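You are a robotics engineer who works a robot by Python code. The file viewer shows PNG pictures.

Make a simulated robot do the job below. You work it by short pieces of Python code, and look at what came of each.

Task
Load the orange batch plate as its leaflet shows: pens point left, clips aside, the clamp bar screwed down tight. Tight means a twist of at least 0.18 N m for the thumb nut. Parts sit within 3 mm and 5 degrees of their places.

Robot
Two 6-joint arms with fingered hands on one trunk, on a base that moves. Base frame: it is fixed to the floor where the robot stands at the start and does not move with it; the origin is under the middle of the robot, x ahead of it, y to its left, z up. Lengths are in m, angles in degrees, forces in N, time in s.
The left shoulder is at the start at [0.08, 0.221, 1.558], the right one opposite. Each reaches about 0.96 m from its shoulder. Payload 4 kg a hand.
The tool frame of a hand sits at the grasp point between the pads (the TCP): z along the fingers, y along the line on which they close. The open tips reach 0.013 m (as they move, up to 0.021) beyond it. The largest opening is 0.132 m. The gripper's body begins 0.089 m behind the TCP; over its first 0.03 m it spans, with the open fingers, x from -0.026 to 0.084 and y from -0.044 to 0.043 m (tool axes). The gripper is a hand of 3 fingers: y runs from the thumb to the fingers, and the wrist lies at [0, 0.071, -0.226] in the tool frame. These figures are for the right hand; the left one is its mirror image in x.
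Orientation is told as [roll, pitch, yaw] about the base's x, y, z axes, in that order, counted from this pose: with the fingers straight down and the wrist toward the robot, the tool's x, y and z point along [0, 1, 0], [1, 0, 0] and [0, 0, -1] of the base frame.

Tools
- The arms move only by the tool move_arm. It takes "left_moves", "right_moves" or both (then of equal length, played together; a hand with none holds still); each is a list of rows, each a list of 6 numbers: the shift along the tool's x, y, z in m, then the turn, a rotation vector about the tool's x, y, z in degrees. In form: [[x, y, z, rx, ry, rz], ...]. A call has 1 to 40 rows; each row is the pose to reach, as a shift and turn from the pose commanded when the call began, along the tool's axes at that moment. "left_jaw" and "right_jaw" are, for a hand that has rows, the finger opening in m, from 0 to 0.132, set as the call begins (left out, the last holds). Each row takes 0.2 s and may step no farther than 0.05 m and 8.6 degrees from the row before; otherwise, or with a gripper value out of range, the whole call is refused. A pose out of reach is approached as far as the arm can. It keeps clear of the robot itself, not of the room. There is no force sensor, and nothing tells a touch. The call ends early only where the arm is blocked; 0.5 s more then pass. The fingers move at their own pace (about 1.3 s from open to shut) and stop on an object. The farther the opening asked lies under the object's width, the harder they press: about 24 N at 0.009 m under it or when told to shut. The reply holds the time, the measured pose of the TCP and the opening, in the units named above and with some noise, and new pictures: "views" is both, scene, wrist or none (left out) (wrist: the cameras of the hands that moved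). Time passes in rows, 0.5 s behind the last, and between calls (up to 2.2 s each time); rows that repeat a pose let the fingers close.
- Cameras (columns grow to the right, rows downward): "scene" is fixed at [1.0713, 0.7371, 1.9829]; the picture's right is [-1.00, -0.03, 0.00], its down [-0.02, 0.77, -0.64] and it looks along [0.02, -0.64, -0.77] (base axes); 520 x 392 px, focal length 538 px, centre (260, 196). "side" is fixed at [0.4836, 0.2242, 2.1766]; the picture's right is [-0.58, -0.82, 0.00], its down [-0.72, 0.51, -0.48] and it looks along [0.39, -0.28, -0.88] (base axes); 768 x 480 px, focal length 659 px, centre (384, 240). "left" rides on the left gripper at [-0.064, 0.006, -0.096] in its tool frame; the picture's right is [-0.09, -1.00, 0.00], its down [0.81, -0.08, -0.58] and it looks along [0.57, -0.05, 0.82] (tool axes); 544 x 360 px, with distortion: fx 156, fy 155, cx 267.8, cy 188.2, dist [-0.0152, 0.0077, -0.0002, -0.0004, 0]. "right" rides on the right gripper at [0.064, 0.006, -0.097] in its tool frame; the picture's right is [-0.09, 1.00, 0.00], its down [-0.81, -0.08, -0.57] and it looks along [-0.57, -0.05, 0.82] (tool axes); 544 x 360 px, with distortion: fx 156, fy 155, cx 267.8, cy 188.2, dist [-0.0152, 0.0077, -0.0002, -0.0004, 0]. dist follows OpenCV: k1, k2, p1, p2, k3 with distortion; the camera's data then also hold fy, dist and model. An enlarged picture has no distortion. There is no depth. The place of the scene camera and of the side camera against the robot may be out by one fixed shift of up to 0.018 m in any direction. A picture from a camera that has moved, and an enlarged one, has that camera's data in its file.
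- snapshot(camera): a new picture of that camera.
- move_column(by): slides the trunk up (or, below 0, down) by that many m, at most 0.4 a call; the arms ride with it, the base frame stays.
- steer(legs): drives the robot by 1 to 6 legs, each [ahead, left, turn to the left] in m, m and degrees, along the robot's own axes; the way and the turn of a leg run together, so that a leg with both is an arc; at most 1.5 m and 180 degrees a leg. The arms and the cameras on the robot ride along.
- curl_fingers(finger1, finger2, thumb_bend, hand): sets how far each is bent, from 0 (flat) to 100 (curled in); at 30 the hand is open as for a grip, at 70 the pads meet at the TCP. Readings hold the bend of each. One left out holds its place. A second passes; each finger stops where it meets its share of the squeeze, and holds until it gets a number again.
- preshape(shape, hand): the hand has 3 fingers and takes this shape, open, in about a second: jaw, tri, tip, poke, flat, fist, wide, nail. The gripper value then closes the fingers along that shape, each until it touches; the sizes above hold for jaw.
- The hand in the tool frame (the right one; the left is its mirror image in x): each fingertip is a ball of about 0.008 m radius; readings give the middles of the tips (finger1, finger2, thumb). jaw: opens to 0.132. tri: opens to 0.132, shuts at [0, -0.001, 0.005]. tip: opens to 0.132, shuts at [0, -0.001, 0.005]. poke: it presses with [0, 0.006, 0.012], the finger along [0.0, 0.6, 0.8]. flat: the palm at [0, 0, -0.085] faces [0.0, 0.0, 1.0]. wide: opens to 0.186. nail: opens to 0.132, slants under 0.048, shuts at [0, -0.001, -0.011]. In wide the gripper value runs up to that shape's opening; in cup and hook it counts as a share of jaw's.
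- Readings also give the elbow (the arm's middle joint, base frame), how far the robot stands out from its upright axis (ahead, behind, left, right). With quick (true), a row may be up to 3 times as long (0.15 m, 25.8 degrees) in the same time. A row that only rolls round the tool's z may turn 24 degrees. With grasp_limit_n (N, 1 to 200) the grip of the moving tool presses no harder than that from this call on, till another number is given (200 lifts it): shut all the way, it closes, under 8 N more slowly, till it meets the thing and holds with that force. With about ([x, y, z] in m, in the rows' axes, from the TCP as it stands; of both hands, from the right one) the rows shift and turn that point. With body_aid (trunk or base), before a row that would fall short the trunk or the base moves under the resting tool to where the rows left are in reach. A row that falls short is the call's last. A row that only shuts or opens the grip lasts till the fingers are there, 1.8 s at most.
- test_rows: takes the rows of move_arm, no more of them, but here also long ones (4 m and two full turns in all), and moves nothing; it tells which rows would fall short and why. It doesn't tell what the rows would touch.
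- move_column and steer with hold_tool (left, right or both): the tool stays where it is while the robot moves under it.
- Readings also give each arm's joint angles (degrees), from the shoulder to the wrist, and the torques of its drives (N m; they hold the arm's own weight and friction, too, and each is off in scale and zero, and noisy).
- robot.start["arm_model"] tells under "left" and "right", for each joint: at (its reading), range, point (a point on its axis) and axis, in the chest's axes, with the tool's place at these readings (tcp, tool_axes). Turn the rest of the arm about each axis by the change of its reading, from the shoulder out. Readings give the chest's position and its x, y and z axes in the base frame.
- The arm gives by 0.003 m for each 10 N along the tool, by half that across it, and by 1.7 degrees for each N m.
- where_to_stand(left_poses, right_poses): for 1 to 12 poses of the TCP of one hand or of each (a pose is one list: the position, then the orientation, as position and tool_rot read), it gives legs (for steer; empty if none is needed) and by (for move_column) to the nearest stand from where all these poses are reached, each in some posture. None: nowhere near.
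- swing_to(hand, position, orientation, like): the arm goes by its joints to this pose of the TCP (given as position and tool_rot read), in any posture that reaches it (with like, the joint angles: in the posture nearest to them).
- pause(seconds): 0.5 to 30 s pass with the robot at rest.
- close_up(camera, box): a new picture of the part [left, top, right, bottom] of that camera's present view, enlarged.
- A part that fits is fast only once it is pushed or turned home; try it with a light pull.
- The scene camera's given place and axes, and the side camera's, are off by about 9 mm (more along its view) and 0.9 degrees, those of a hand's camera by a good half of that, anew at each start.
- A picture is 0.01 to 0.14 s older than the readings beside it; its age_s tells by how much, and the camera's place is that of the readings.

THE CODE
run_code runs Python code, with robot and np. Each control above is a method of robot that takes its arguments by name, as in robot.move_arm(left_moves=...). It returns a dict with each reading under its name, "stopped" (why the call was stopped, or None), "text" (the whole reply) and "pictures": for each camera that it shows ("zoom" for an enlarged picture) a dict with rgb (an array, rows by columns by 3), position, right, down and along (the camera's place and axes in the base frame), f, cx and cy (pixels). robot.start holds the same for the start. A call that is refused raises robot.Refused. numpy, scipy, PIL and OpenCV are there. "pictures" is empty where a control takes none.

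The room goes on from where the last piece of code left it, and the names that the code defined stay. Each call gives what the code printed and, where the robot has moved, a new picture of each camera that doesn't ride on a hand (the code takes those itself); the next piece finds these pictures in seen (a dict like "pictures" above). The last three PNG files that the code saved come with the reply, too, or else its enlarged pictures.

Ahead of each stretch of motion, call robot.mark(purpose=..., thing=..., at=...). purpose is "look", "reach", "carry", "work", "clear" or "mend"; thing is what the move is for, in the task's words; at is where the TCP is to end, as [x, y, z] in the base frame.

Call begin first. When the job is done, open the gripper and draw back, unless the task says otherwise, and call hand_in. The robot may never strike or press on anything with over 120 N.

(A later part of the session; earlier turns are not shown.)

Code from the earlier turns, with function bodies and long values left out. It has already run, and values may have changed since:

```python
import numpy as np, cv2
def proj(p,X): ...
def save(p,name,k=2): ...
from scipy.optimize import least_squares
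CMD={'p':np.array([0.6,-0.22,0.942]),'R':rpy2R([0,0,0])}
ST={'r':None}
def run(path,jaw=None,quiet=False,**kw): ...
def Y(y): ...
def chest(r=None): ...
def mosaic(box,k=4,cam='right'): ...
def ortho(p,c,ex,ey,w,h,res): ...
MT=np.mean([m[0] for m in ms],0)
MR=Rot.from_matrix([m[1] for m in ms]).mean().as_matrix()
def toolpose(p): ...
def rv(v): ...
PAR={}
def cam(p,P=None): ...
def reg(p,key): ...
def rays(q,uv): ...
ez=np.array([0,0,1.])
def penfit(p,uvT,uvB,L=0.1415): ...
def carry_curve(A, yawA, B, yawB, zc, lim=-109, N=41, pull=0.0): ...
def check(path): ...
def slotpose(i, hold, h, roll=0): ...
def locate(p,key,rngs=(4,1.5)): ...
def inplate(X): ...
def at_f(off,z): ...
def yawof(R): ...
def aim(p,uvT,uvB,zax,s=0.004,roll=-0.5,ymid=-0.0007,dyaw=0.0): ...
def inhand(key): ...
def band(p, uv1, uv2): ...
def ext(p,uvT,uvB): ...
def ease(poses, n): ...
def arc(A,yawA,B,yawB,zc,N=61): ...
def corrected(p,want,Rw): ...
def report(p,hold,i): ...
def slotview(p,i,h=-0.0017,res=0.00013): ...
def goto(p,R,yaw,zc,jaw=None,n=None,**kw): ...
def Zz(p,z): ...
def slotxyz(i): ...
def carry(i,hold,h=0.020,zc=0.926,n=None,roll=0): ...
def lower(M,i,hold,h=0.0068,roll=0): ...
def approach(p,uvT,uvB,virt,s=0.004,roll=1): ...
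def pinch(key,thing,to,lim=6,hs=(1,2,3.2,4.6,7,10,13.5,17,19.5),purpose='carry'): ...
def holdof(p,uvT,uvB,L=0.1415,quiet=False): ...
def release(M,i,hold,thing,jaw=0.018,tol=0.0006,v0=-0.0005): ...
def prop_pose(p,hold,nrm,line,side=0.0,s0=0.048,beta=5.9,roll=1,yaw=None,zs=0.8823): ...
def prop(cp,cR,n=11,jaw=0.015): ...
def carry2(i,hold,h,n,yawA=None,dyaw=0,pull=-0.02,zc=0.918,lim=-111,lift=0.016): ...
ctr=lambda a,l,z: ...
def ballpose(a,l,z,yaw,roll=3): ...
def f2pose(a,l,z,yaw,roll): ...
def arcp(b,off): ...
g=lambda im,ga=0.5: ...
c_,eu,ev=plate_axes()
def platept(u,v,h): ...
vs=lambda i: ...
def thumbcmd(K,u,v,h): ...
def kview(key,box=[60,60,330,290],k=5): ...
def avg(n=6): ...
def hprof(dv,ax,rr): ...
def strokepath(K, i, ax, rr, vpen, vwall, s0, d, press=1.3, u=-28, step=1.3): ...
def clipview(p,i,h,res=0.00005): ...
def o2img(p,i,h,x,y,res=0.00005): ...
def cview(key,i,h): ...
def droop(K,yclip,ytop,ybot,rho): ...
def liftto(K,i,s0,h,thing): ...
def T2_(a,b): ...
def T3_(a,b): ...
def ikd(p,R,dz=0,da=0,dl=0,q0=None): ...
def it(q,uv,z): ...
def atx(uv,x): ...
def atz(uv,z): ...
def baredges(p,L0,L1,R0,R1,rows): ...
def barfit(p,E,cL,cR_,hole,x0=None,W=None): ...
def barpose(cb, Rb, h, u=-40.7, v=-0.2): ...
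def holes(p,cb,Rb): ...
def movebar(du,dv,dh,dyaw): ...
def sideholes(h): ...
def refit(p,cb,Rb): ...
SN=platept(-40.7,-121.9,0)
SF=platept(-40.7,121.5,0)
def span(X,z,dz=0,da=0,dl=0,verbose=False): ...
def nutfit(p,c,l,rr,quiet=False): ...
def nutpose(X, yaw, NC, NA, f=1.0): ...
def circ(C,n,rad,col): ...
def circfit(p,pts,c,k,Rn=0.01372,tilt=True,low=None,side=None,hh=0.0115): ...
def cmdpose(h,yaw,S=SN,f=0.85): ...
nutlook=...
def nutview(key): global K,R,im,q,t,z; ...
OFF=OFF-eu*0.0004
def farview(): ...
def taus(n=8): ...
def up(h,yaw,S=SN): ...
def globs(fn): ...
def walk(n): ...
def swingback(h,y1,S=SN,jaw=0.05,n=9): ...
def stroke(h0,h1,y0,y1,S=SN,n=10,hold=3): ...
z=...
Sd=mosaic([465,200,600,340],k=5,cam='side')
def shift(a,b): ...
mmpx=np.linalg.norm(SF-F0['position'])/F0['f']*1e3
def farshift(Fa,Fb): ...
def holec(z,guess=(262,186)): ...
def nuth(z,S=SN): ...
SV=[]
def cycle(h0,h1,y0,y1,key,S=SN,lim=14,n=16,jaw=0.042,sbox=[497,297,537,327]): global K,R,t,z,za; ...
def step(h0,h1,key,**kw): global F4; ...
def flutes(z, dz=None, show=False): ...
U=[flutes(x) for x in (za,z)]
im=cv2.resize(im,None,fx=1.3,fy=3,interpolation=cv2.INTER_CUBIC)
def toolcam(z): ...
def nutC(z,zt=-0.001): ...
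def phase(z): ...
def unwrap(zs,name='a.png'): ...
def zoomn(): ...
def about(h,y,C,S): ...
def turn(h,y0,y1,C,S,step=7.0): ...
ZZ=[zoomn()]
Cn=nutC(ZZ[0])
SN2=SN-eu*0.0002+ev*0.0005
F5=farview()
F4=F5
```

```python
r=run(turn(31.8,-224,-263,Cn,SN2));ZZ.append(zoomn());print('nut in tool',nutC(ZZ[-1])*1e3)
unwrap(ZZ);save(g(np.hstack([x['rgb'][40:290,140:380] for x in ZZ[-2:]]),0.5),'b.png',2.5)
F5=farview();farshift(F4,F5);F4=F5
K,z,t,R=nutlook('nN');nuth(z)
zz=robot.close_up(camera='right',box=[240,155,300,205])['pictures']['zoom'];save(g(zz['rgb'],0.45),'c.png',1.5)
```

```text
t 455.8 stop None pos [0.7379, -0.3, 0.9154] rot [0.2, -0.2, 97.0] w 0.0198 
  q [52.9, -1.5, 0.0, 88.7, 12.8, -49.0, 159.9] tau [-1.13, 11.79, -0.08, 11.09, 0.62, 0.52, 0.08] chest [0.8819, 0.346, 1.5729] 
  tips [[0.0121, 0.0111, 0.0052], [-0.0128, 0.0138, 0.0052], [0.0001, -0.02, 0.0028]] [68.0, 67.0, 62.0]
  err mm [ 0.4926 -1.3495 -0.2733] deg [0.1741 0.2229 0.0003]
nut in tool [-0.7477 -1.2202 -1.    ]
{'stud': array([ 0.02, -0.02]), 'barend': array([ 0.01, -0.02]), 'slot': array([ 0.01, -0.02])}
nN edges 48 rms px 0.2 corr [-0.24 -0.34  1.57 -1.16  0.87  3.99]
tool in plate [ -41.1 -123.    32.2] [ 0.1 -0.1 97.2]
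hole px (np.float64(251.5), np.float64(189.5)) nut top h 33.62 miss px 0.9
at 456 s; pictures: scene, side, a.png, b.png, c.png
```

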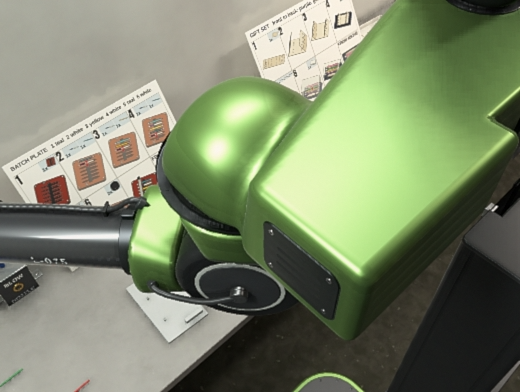

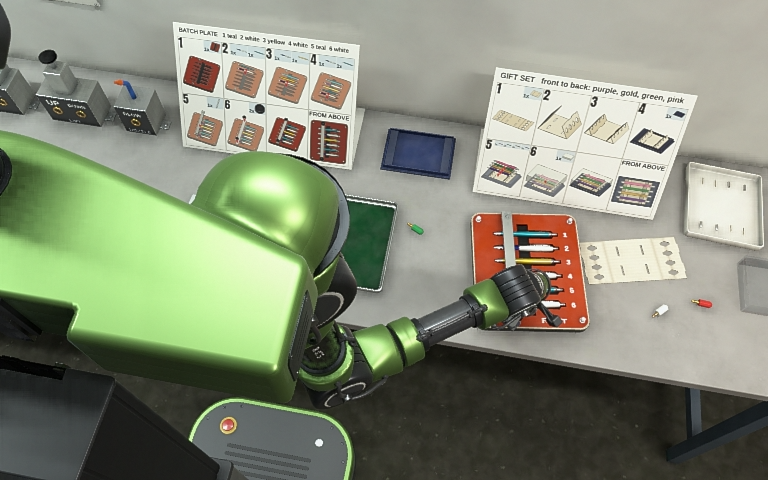

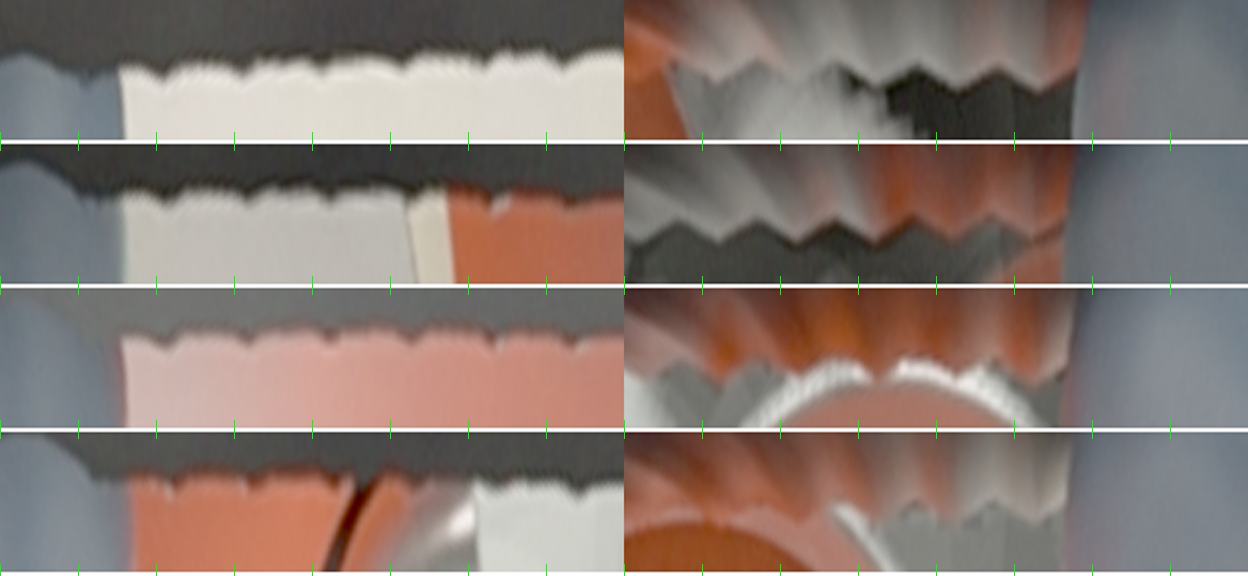

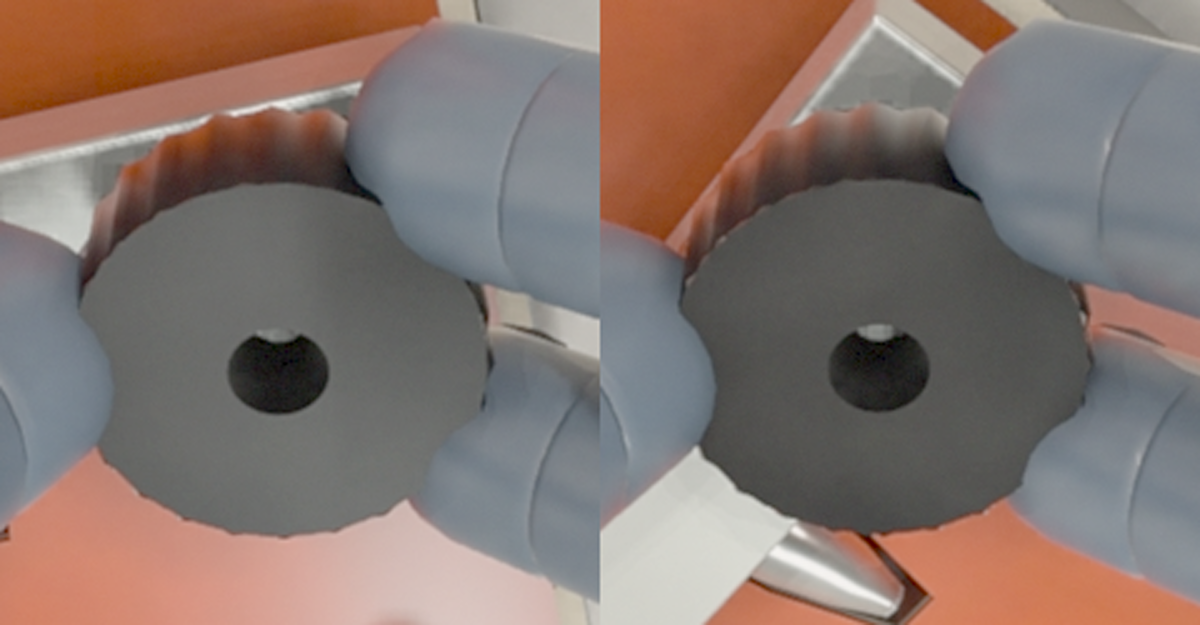

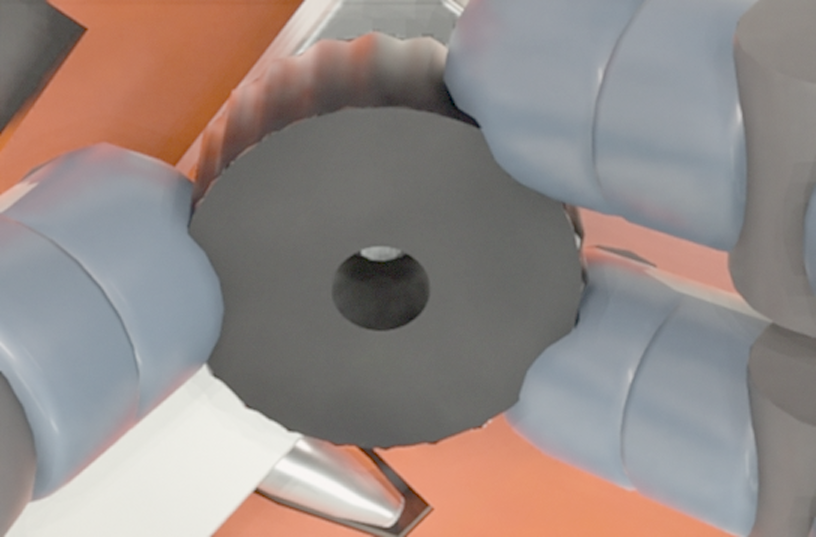

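```python
def cycle2(h,key,S,lim=14,ys=(-139,-201,-265),sbox=[497,297,537,327],jaw=0.042,guard=True):
    global ZZ,Cn,F4,K,z,t,R
    r=run(swingback(h,ys[0],S),jaw=jaw,quick=True,quiet=True)
    if r['stopped']:return
    SV.append(robot.close_up(camera='side',box=sbox)['pictures']['zoom'])
    r=run([up(h,ys[0],S)]*2,jaw=0.0,grasp_limit_n=lim)
    ZZ=[zoomn()];Cn=nutC(ZZ[0]);print('nut in tool',(Cn*1e3).round(1))
    if r['stopped'] or abs(r['right_grip_width']-0.02)>0.005 or np.linalg.norm(Cn[:2])>0.003:return
    for ya,yb in zip(ys[:-1],ys[1:]):
        r=run(turn(h-0.2,ya,yb,Cn,S,step=8.0));ZZ.append(zoomn())
        if guard:
            F5=farview();farshift(F4,F5);d=np.abs(shift(F4['rgb'][140:260,285:470],F5['rgb'][140:260,285:470])*mmpx).max();F4=F5
            if d>1.2:print('plate moved');break
        if r['stopped']:break
    unwrap(ZZ);K,z,t,R=nutlook(key);nuth(z,SN if np.linalg.norm(S-SN)<0.05 else SF)
    zz=robot.close_up(camera='right',box=[240,155,300,205])['pictures']['zoom'];save(g(zz['rgb'],0.45),'c.png',1.5)
    save(g(np.hstack([s_['rgb'][250:480,230:530] for s_ in SV[-2:]]),0.6),'b.png',2)
cycle2(31.8,'nO',SN2)
```

```text
t 462.3 stop None pos [0.7378, -0.3002, 0.9156] rot [0.3, 0.0, -139.2] w 0.0208 
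  q [56.2, 19.0, 0.0, 62.5, 25.6, -112.7, 40.8] tau [-0.11, 14.95, -0.17, 8.17, 0.52, -0.64, -0.12] chest [0.8822, 0.3462, 1.5729] 
  tips [[0.012, 0.0151, 0.0046], [-0.0121, 0.0147, 0.0057], [-0.0005, -0.02, 0.0033]] [66.0, 66.0, 63.0]
  err mm [-0.6997 -0.1893 -0.0733] deg [-0.2268 -0.1964 -0.2   ]
nut in tool [ 0.4 -0.6 -1. ]
t 464.7 stop None pos [0.7364, -0.3, 0.9146] rot [-0.1, -0.1, 159.0] w 0.0205 
  q [59.8, 7.6, 0.0, 77.9, 40.2, -82.7, 91.8] tau [0.26, 13.2, -0.23, 9.19, 0.25, 0.34, -0.23] chest [0.8825, 0.3473, 1.5726] 
  tips [[0.0122, 0.0134, 0.0052], [-0.0118, 0.0148, 0.0045], [-0.0005, -0.02, 0.0033]] [67.0, 66.0, 62.0]
  err mm [-1.6453 -0.5505 -0.8733] deg [ 0.1292  0.0575 -0.0001]
{'stud': array([-0.,  0.]), 'barend': array([-0., -0.]), 'slot': array([ 0., -0.])}
t 467.1 stop None pos [0.7369, -0.3001, 0.9163] rot [0.0, 0.0, 94.8] w 0.0205 
  q [52.4, -1.4, 0.0, 88.4, 10.7, -48.0, 163.3] tau [-2.03, 9.97, -0.38, 9.22, 0.91, 0.63, 0.14] chest [0.8816, 0.3474, 1.5719] 
  tips [[0.0122, 0.0134, 0.0052], [-0.0118, 0.0148, 0.0045], [-0.0005, -0.02, 0.0033]] [66.0, 66.0, 62.0]
  err mm [-1.9049 -0.7437  0.8267] deg [ 0.   0.  -0.2]
{'stud': array([0.  , 0.01]), 'barend': array([0.  , 0.01]), 'slot': array([-0.  ,  0.01])}
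nO edges 46 rms px 0.21 corr [-0.88 -0.99  0.63 -2.11 -0.52  5.08]
tool in plate [ -41.  -121.8   31.8] [ 0.1  0.1 95. ]
hole px (np.float64(256.5), np.float64(186.0)) nut top h 33.44 miss px 0.9
at 467 s; pictures: scene, side, a.png, c.png, b.png
```

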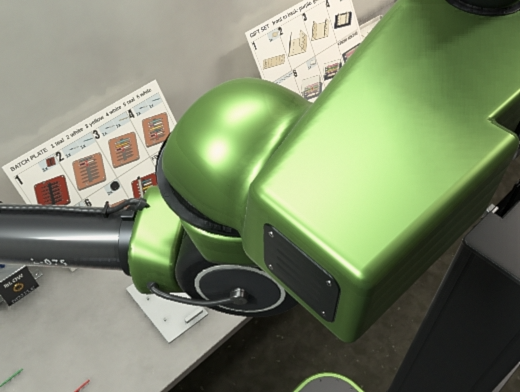

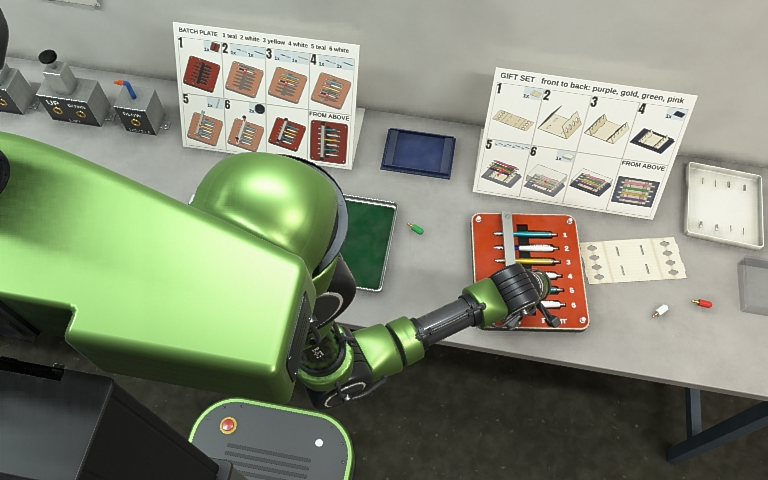

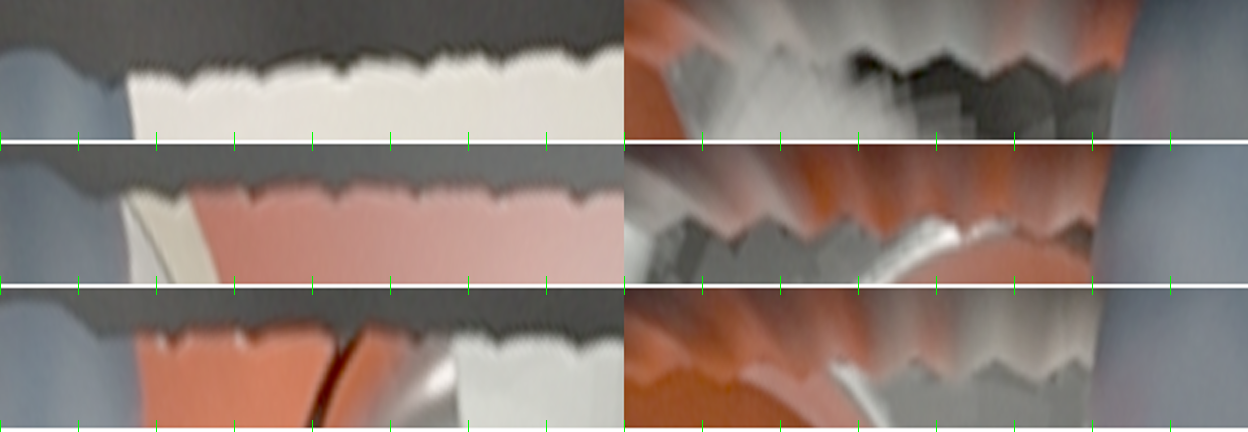

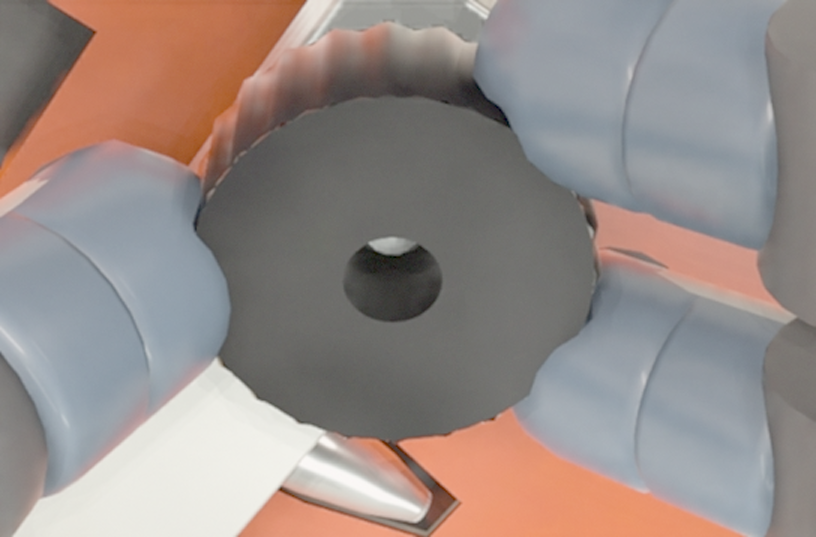

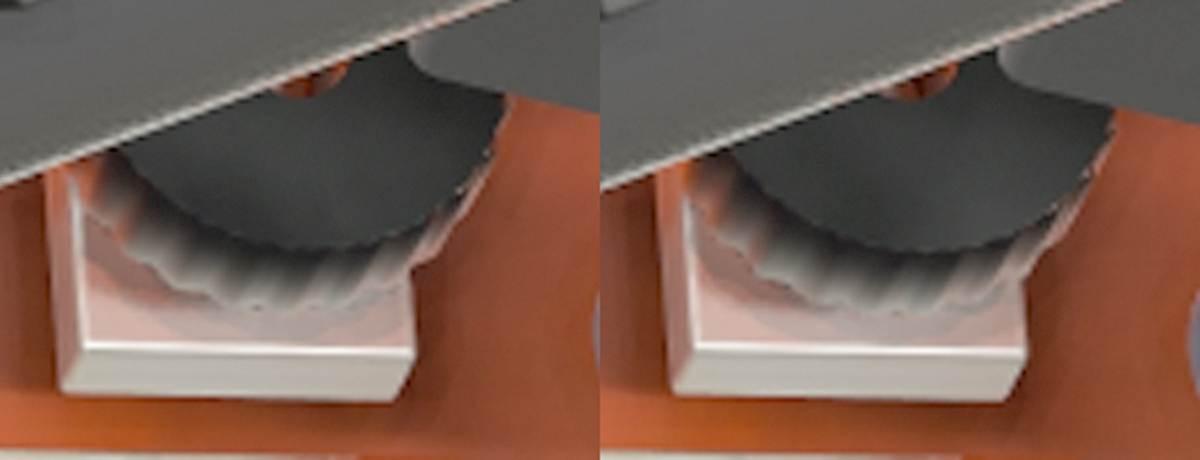

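```python
from scipy.ndimage import gaussian_filter1d,median_filter
def phase(z):
    q=toolcam(z);C=nutC(z);a=np.radians(np.arange(150,228,0.25));rs=np.arange(12.3,15.6,0.05);G=g(z['rgb'],0.5).astype(np.float32)
    P=C+1e-3*rs[:,None,None]*np.stack([np.cos(a),np.sin(a),0*a],-1)[None];uv=proj(q,P.reshape(-1,3)).reshape(len(rs),len(a),2).astype(np.float32)
    U=cv2.remap(G,uv[...,0],uv[...,1],cv2.INTER_CUBIC);fg=U[:6].mean(0);bg=U[-8:].mean(0);d=bg-fg;w=(d*d).sum(1)
    al_=(((U-fg)*d).sum(2)/np.maximum(w,1)).clip(0,1);rr=(1-al_).sum(0)*0.05
    e=(rr-median_filter(rr,60,mode='reflect')).clip(-0.3,0.3)*(w>1500);c=(e*np.exp(24j*a)).mean()
    return round(np.degrees(np.angle(c))/24,1),round(abs(c),3)
print([phase(x) for x in ZZ])
cycle2(31.4,'nP',SN2);print([phase(x) for x in ZZ])
```

```text
[(np.float64(6.0), np.float64(0.036)), (np.float64(6.2), np.float64(0.028)), (np.float64(3.9), np.float64(0.043))]
t 472.6 stop None pos [0.739, -0.3006, 0.9154] rot [0.3, -0.2, -139.2] w 0.0204 
  q [56.1, 19.0, 0.0, 62.4, 25.5, -112.5, 40.9] tau [-0.7, 15.26, -0.27, 7.9, 0.58, -0.68, -0.18] chest [0.8816, 0.3461, 1.5732] 
  tips [[0.0123, 0.0147, 0.0047], [-0.0117, 0.0163, 0.0051], [-0.0003, -0.0203, 0.0039]] [66.0, 65.0, 62.0]
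  err mm [ 0.5003 -0.5893  0.1267] deg [-0.3577 -0.0453 -0.1995]
nut in tool [-1.  -0.3 -1. ]
t 475.1 stop None pos [0.7386, -0.3011, 0.9143] rot [0.3, 0.1, 159.0] w 0.0206 
  q [59.7, 7.6, 0.0, 77.8, 40.3, -82.3, 91.5] tau [-0.56, 13.3, -0.35, 9.34, 0.96, 0.43, -0.31] chest [0.8807, 0.3476, 1.5729] 
  tips [[0.0123, 0.0147, 0.0047], [-0.0117, 0.0163, 0.0051], [0.0003, -0.0201, 0.003]] [66.0, 65.0, 62.0]
  err mm [ 0.7127 -0.2179 -0.7733] deg [-0.3159  0.0142 -0.0003]
{'stud': array([ 0.01, -0.  ]), 'barend': array([-0., -0.]), 'slot': array([ 0.01, -0.  ])}
t 477.5 stop None pos [0.7366, -0.3007, 0.9154] rot [-0.1, 0.0, 95.1] w 0.02 
  q [52.7, -1.4, 0.0, 88.3, 11.4, -48.2, 162.5] tau [-1.14, 11.16, -0.22, 9.34, 0.41, 0.63, -0.01] chest [0.8806, 0.3474, 1.5729] 
  tips [[0.0123, 0.0147, 0.0047], [-0.0117, 0.0163, 0.0051], [0.0003, -0.0201, 0.003]] [66.0, 65.0, 62.0]
  err mm [-0.8481 -0.8578  0.3267] deg [ 0.0088 -0.0996  0.1   ]
{'stud': array([ 0., -0.]), 'barend': array([-0., -0.]), 'slot': array([-0.,  0.])}
nP edges 48 rms px 0.24 corr [-0.76  0.4  -0.27 -0.8   1.82  5.18]
tool in plate [ -40.2 -122.3   31.7] [ 0.1 -0.  95.3]
hole px (np.float64(258.0), np.float64(190.5)) nut top h 33.42 miss px 1.4
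[(np.float64(-4.4), np.float64(0.048)), (np.float64(-4.0), np.float64(0.058)), (np.float64(0.6), np.float64(0.021))]
at 478 s; pictures: scene, side, a.png, c.png, b.png
```

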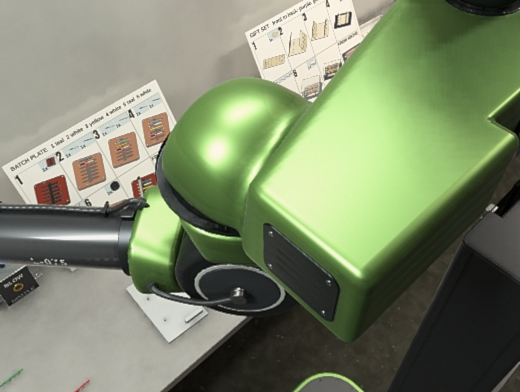

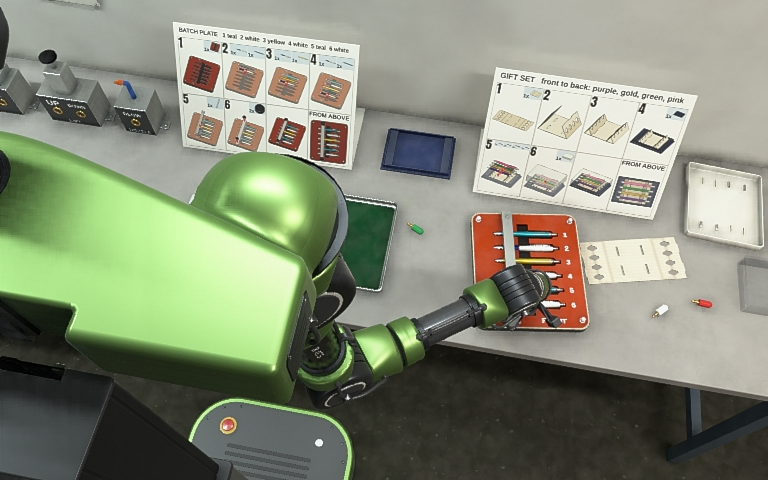

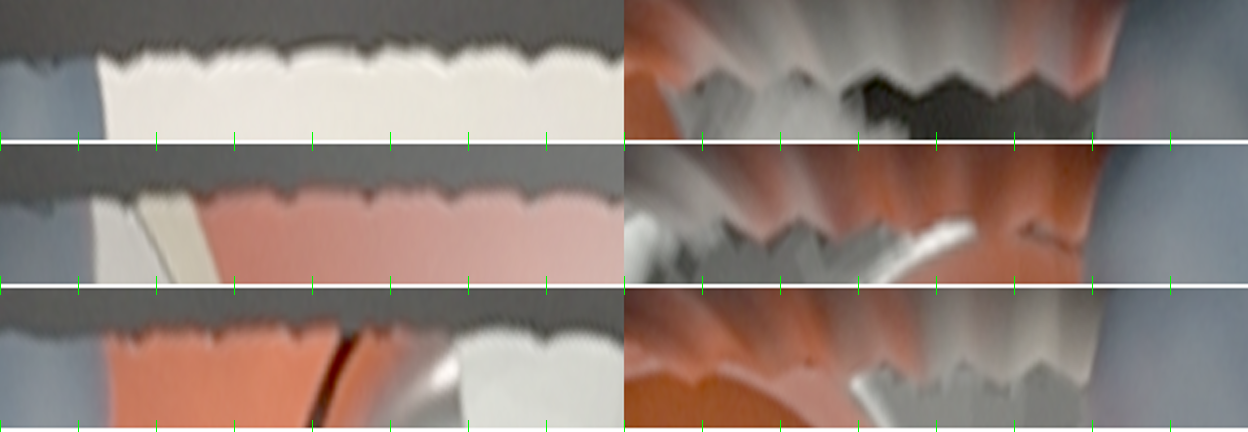

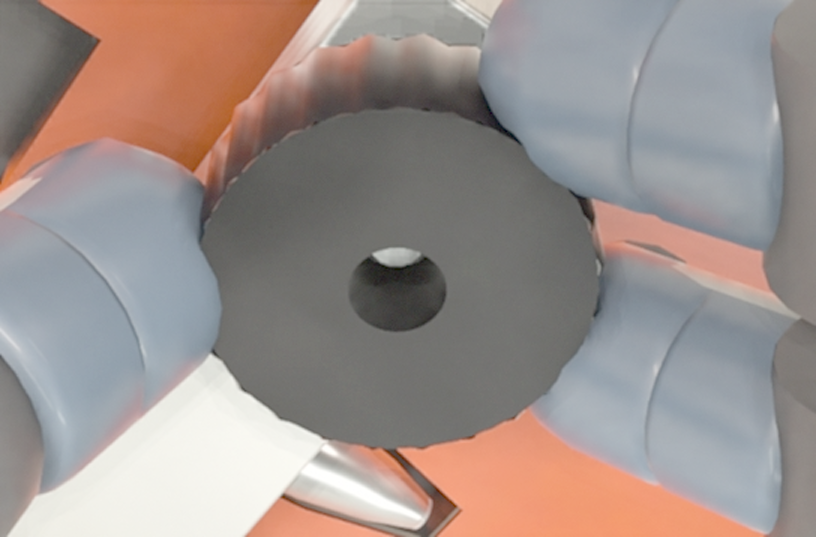

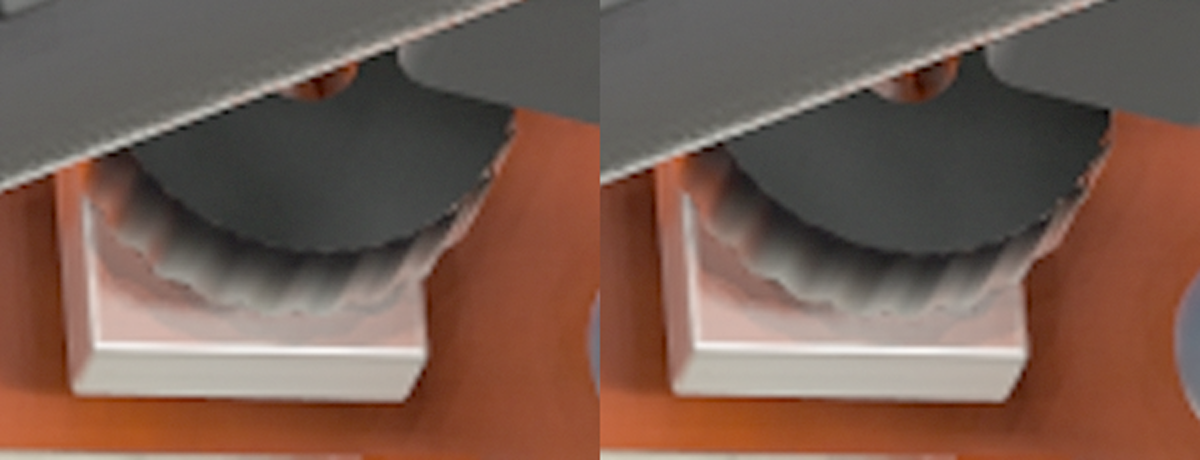

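```python
cycle2(31.2,'nQ',SN2);print([phase(x) for x in ZZ])
```

```text
t 482.9 stop None pos [0.7379, -0.2995, 0.9161] rot [0.0, 0.4, -139.3] w 0.0197 
  q [56.3, 19.2, 0.0, 61.9, 25.6, -112.7, 41.1] tau [0.23, 15.7, -0.21, 8.01, 0.33, -0.48, -0.17] chest [0.8823, 0.346, 1.5726] 
  tips [[0.0117, 0.0148, 0.0048], [-0.0115, 0.0153, 0.0053], [-0.0004, -0.0194, 0.0026]] [66.0, 66.0, 63.0]
  err mm [-0.5997  0.5107  1.0267] deg [ 0.2616 -0.3026 -0.3   ]
nut in tool [ 0.3  1.2 -1. ]
t 485.4 stop None pos [0.7382, -0.3005, 0.9144] rot [0.0, 0.2, 158.7] w 0.0192 
  q [59.7, 7.5, 0.0, 77.8, 40.5, -82.4, 91.9] tau [-0.29, 11.86, -0.18, 8.32, 0.72, 0.12, -0.15] chest [0.881, 0.3469, 1.5721] 
  tips [[0.0117, 0.0148, 0.0048], [-0.0115, 0.0153, 0.0053], [-0.0004, -0.0194, 0.0026]] [66.0, 66.0, 63.0]
  err mm [-1.5642 -0.3064 -0.4733] deg [-0.0722 -0.1865 -0.3   ]
{'stud': array([-0.,  0.]), 'barend': array([0., 0.]), 'slot': array([-0., -0.])}
t 487.8 stop None pos [0.7381, -0.3021, 0.9137] rot [-0.1, 0.3, 94.8] w 0.019 
  q [52.4, -1.4, 0.0, 88.2, 11.0, -47.7, 163.0] tau [-1.36, 10.25, 0.02, 9.19, 0.53, 0.74, 0.02] chest [0.881, 0.3473, 1.5721] 
  tips [[0.0117, 0.0148, 0.0048], [-0.0115, 0.0153, 0.0053], [-0.0004, -0.0194, 0.0026]] [66.0, 66.0, 63.0]
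  err mm [-0.7896 -0.8726 -1.1733] deg [-0.2904 -0.1253 -0.1997]
{'stud': array([-0., -0.]), 'barend': array([ 0., -0.]), 'slot': array([ 0., -0.])}
nQ edges 48 rms px 0.21 corr [-0.57 -0.89  0.69 -1.97 -0.2   3.35]
tool in plate [ -40.4 -121.1   31.4] [ 0.   0.3 95.2]
hole px (np.float64(261.5), np.float64(184.0)) nut top h 32.88 miss px 1.5
[(np.float64(6.6), np.float64(0.036)), (np.float64(0.7), np.float64(0.019)), (np.float64(2.5), np.float64(0.055))]
at 488 s; pictures: scene, side, a.png, c.png, b.png
```

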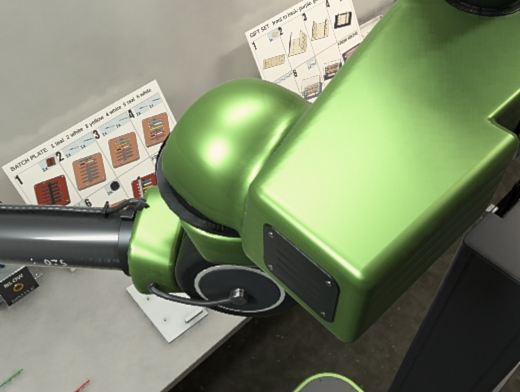

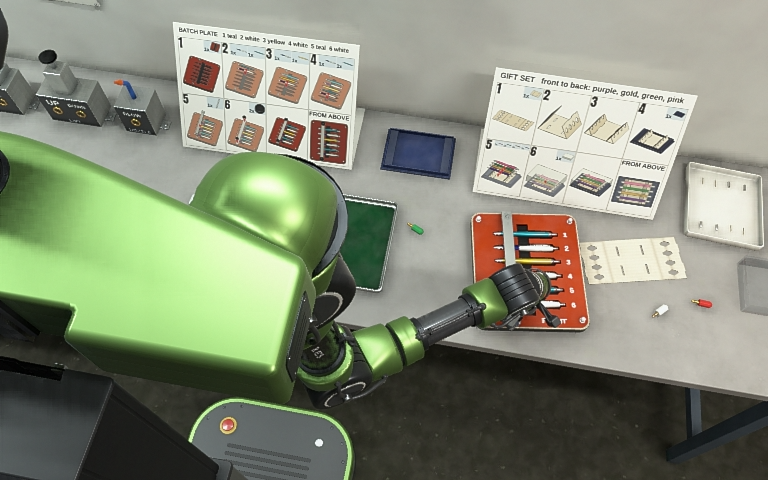

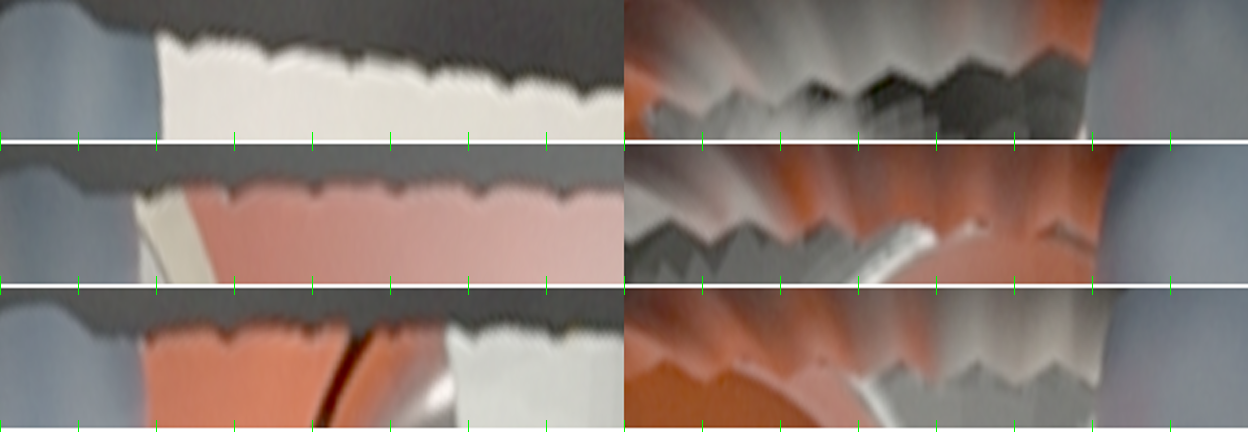

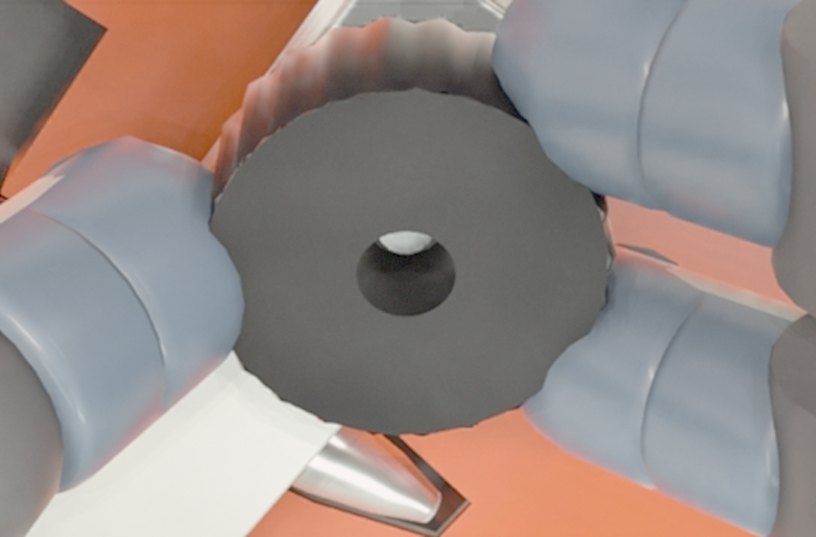

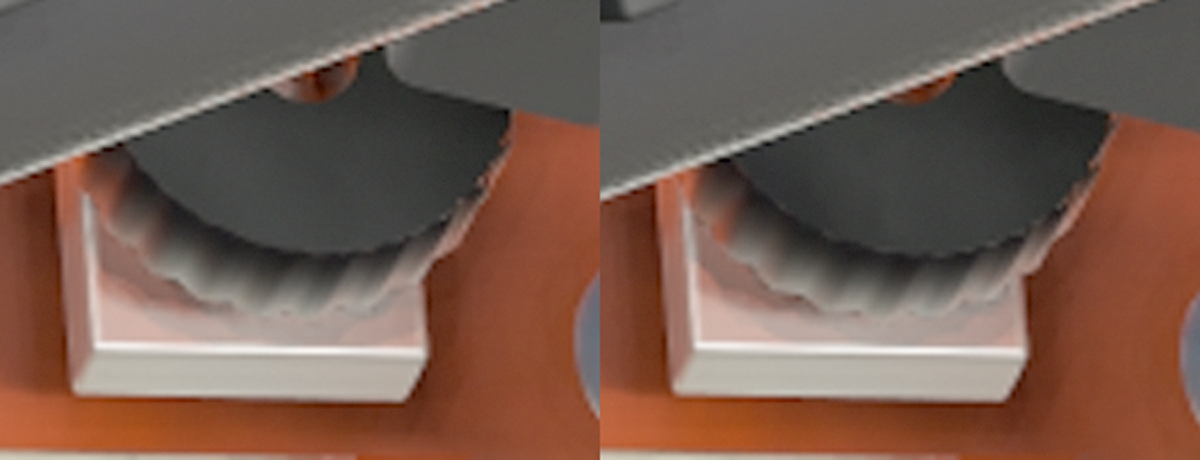

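```python
def rimr(z,C,a):
    q=toolcam(z);rs=np.arange(11.0,16.6,0.05);G=g(z['rgb'],0.5).astype(np.float32)
    P=C+1e-3*rs[:,None,None]*np.stack([np.cos(a),np.sin(a),0*a],-1)[None];uv=proj(q,P.reshape(-1,3)).reshape(len(rs),len(a),2).astype(np.float32)
    U=cv2.remap(G,uv[...,0],uv[...,1],cv2.INTER_CUBIC);fg=U[:6].mean(0);d=np.linalg.norm(U-fg,axis=2);d=gaussian_filter1d(d,1.5,axis=0)
    thr=np.maximum(25,0.5*d[-25:].mean(0));i=(d>thr).argmax(0);return rs[i],(d>thr).any(0)
def nutC2(z,zt=-0.001):
    C=np.array([0,-0.0005,zt]);a=np.radians(np.arange(148,232,0.25))
    for k in range(4):
        rr,ok=rimr(z,C,a);X=C[:2]*1e3+rr[:,None]*np.c_[np.cos(a),np.sin(a)]
        s=least_squares(lambda c:(np.linalg.norm(X[ok]-c,axis=1)-13.65)/0.15,C[:2]*1e3,loss='cauchy');C[:2]=s.x*1e-3
    return C
for x in ZZ:print((nutC(x)*1e3).round(2),(nutC2(x)*1e3).round(2))
def phase(z,C=None):
    C=nutC2(z) if C is None else C;a=np.radians(np.arange(150,228,0.25));rr,ok=rimr(z,C,a)
    e=(rr-median_filter(rr,60,mode='reflect')).clip(-0.3,0.3)*ok;c=(e*np.exp(24j*a)).mean()
    return float(round(np.degrees(np.angle(c))/24,1)),float(round(abs(c),3))
print([phase(x) for x in ZZ])
```

```text
[ 0.28  1.25 -1.  ] [ 0.54  0.26 -1.  ]
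[-0.21  0.31 -1.  ] [ 0.32  0.42 -1.  ]
[ 0.16  0.5  -1.  ] [ 0.75  0.63 -1.  ]
[(3.2, 0.046), (1.0, 0.043), (0.0, 0.028)]
at 488 s; pictures: none, as the robot has not moved
```

```python
nutC=lambda z,zt=-0.001:nutC2(z,zt)-np.array([0.0005,0,0])
def nutgap():
    # nut's descent against the bar's end, from the last two side stills (mm)
    a,b=SV[-2]['rgb'],SV[-1]['rgb'];sb=shift(a[415:460,255:455],b[415:460,255:455]);out=[]
    for im_ in (a,b):
        G=cv2.GaussianBlur(g(im_,0.6).mean(2).astype(np.float32),(0,0),0.8);ys_=[]
        for x in range(355,425):
            col=G[355:398,x];i=np.argmax(col>col[:8].mean()+22);ys_.append(i)
        out.append(np.mean(ys_))
    print('bar end shift px',sb.round(2),'nut sank against bar mm',round((out[1]-out[0]-sb[1])/3.3,2))
cycle2(30.8,'nR',SN2,lim=12,ys=(-139,-266));print([phase(x) for x in ZZ]);nutgap()
```

```text
t 493.3 stop None pos [0.7387, -0.3006, 0.9152] rot [0.2, -0.1, -139.0] w 0.0195 
  q [56.1, 19.0, 0.0, 62.3, 25.6, -112.6, 40.9] tau [-0.17, 15.56, -0.11, 7.74, 0.43, -0.41, -0.15] chest [0.8824, 0.3466, 1.5727] 
  tips [[0.0113, 0.0149, 0.0052], [-0.0121, 0.0178, 0.0053], [0.001, -0.02, 0.0035]] [66.0, 65.0, 63.0]
  err mm [ 0.2003 -0.5893  0.5267] deg [-0.2165 -0.0557  0.0002]
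nut in tool [-0.6  0.3 -1. ]
t 497.4 stop None pos [0.7368, -0.2999, 0.9149] rot [-0.1, 0.3, 93.7] w 0.0195 
  q [52.4, -1.6, 0.0, 88.5, 10.1, -47.6, 164.6] tau [-2.03, 9.05, -0.06, 8.25, 0.93, 0.14, 0.27] chest [0.8818, 0.347, 1.5727] 
  tips [[0.0125, 0.0144, 0.005], [-0.0121, 0.0178, 0.0053], [-0.0004, -0.0196, 0.0034]] [67.0, 65.0, 63.0]
  err mm [-1.1572  0.4781  0.4267] deg [-0.2926 -0.1199 -0.2997]
{'stud': array([ 0.05, -0.44]), 'barend': array([ 0.47, -0.4 ]), 'slot': array([-0.02, -0.3 ])}
nR edges 49 rms px 0.25 corr [-1.73 -1.19  0.19 -2.02  1.81  9.29]
tool in plate [ -39.4 -122.9   31.6] [-0.   0.2 94.3]
hole px (np.float64(260.5), np.float64(193.5)) nut top h 32.7 miss px 1.4
[(6.3, 0.054), (2.2, 0.037)]
bar end shift px [ 0. -0.] nut sank against bar mm 0.55
at 497 s; pictures: scene, side, a.png, c.png, b.png
```

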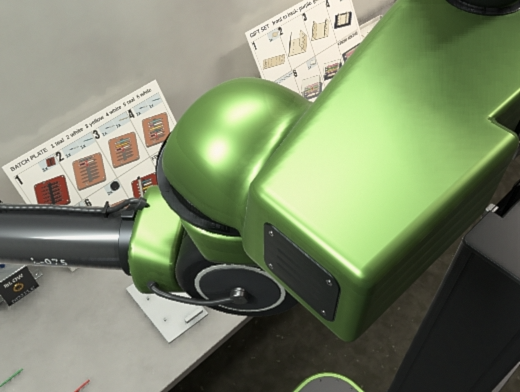

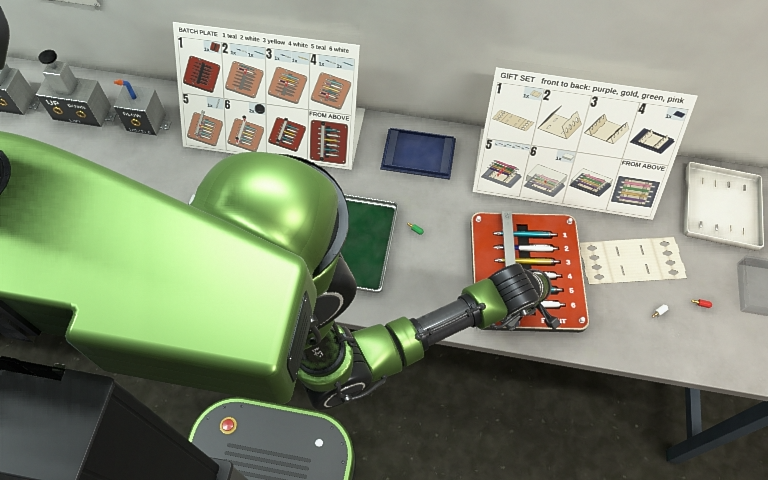

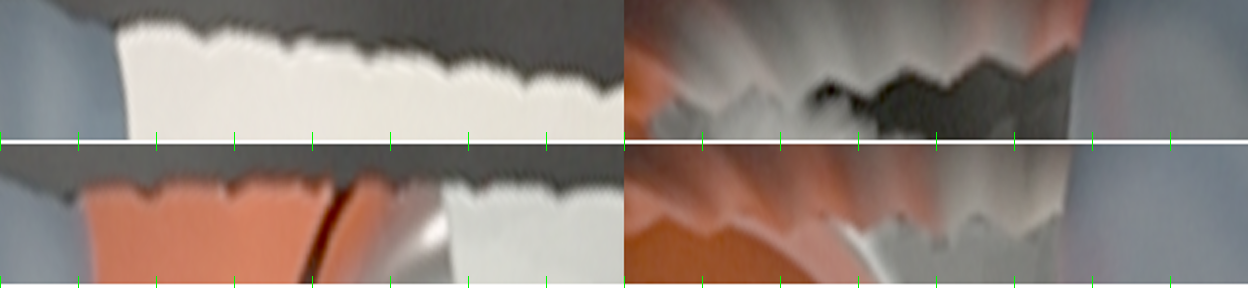

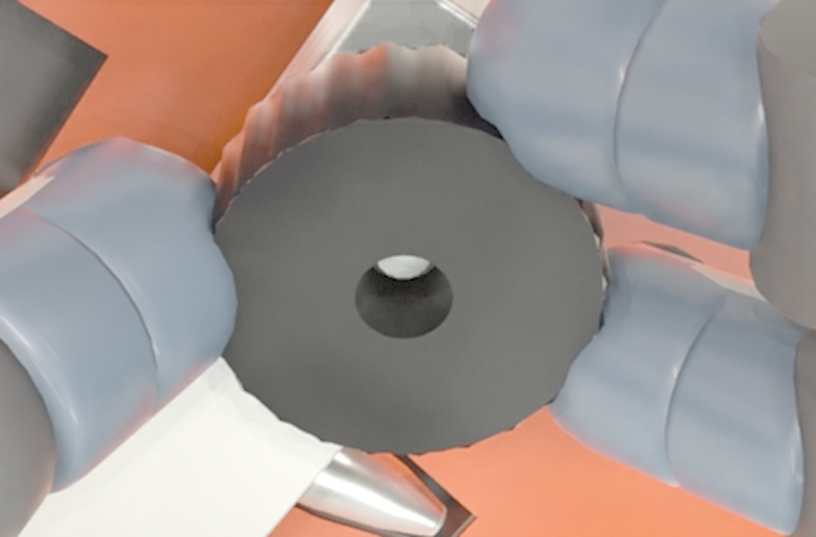

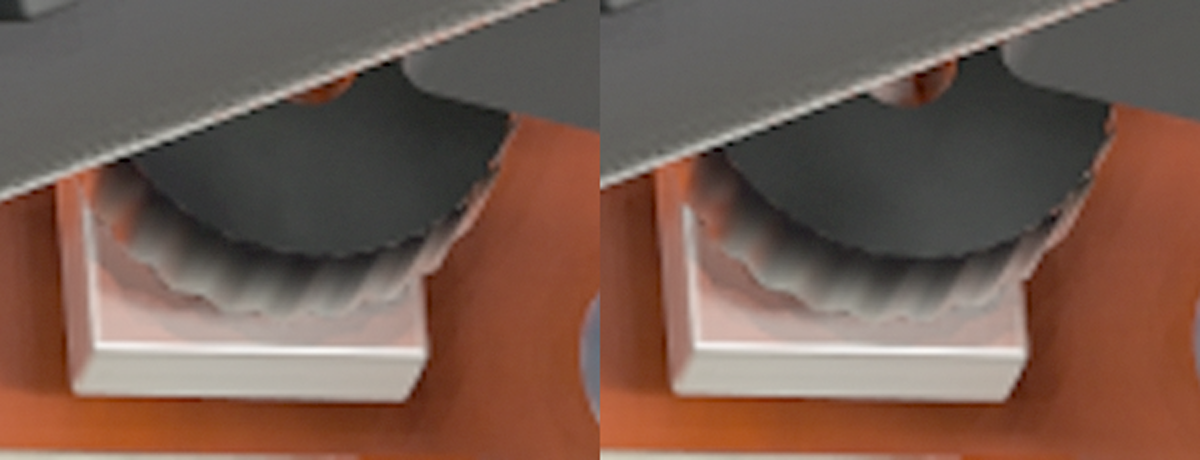

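```python
def plateortho():
    Sx=mosaic([465,200,600,340],k=5,cam='side');return ortho(cam(reg(dict(Sx),'side')),platept(0,0,0),eu,ev,0.26,0.30,0.0002),Sx
PO0=ortho(cam(reg(dict(Sd),'side')),platept(0,0,0),eu,ev,0.26,0.30,0.0002)
def platemove(Pn,P0=None,mask=None):
    P0=PO0 if P0 is None else P0;A=P0[...,0].astype(np.float32)-P0[...,2];B_=Pn[...,0].astype(np.float32)-Pn[...,2]
    if mask is None:
        mask=np.zeros(A.shape,np.uint8);mask[20:560,60:330]=1;mask[20:250,560:1260]=1;mask[250:1400,1090:1200]=1
    M=np.eye(2,3,dtype=np.float32);cv2.findTransformECC(A,B_,M,cv2.MOTION_EUCLIDEAN,(3,200,1e-6),mask,5)
    out={}
    for nm,(u,v) in dict(near=(-40.7,-121.9),far=(-40.7,121.5),mid=(0,0)).items():
        p=np.array([650+u*5,750-v*5,1]);d=M@p-p[:2];out[nm]=np.array([d[0]/5,-d[1]/5]).round(2)
    out['cw deg']=round(float(np.degrees(np.arctan2(M[1,0],M[0,0]))),2);return out
PO1,Sx=plateortho();print(platemove(PO1));save(np.hstack([PO0,PO1]),'a.png',0.5)
import numpy.linalg as LA
def jac(qd):
    c,C=chest();J=[];m=robot.start['arm_model']['right']
    def fk_(qq):
        Rr=np.eye(3);tt=np.zeros(3);ax=[];pt=[]
        for i in range(7):
            a=np.array(m['axis'][i]);p=np.array(m['point'][i]);ax.append(Rr@a);pt.append(Rr@p+tt)
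            if LA.norm(a)>0:
                Q=rv(a*np.radians(qq[i]-m['at'][i]));tt=tt+Rr@(p-Q@p);Rr=Rr@Q
        return ax,pt,Rr@np.array(m['tcp'])+tt
    ax,pt,tc=fk_(qd);return np.array([np.r_[C@np.cross(a,tc-p),C@a] for a,p in zip(ax,pt)])
Jq=jac(ST['r']['right_joint angles']);Rt=CMD['R'];print((np.c_[Jq[:,:3]@Rt,Jq[:,3:]@Rt]).round(3))
```

```text
{'near': array([-2.19,  0.93]), 'far': array([0.25, 0.92]), 'mid': array([-0.97,  0.52]), 'cw deg': 0.57}
[[ 0.432  0.073  0.001 -0.002 -0.     1.   ]
 [ 0.133 -0.644 -0.437  0.98   0.201  0.002]
 [ 0.     0.     0.     0.     0.     0.   ]
 [ 0.057 -0.276 -0.41   0.98   0.201  0.002]
 [-0.216 -0.045 -0.015  0.2   -0.978  0.054]
 [ 0.059 -0.217 -0.069  0.962  0.207  0.177]
 [-0.091 -0.    -0.001 -0.001 -0.647  0.762]]
at 497 s; pictures: a.png
```

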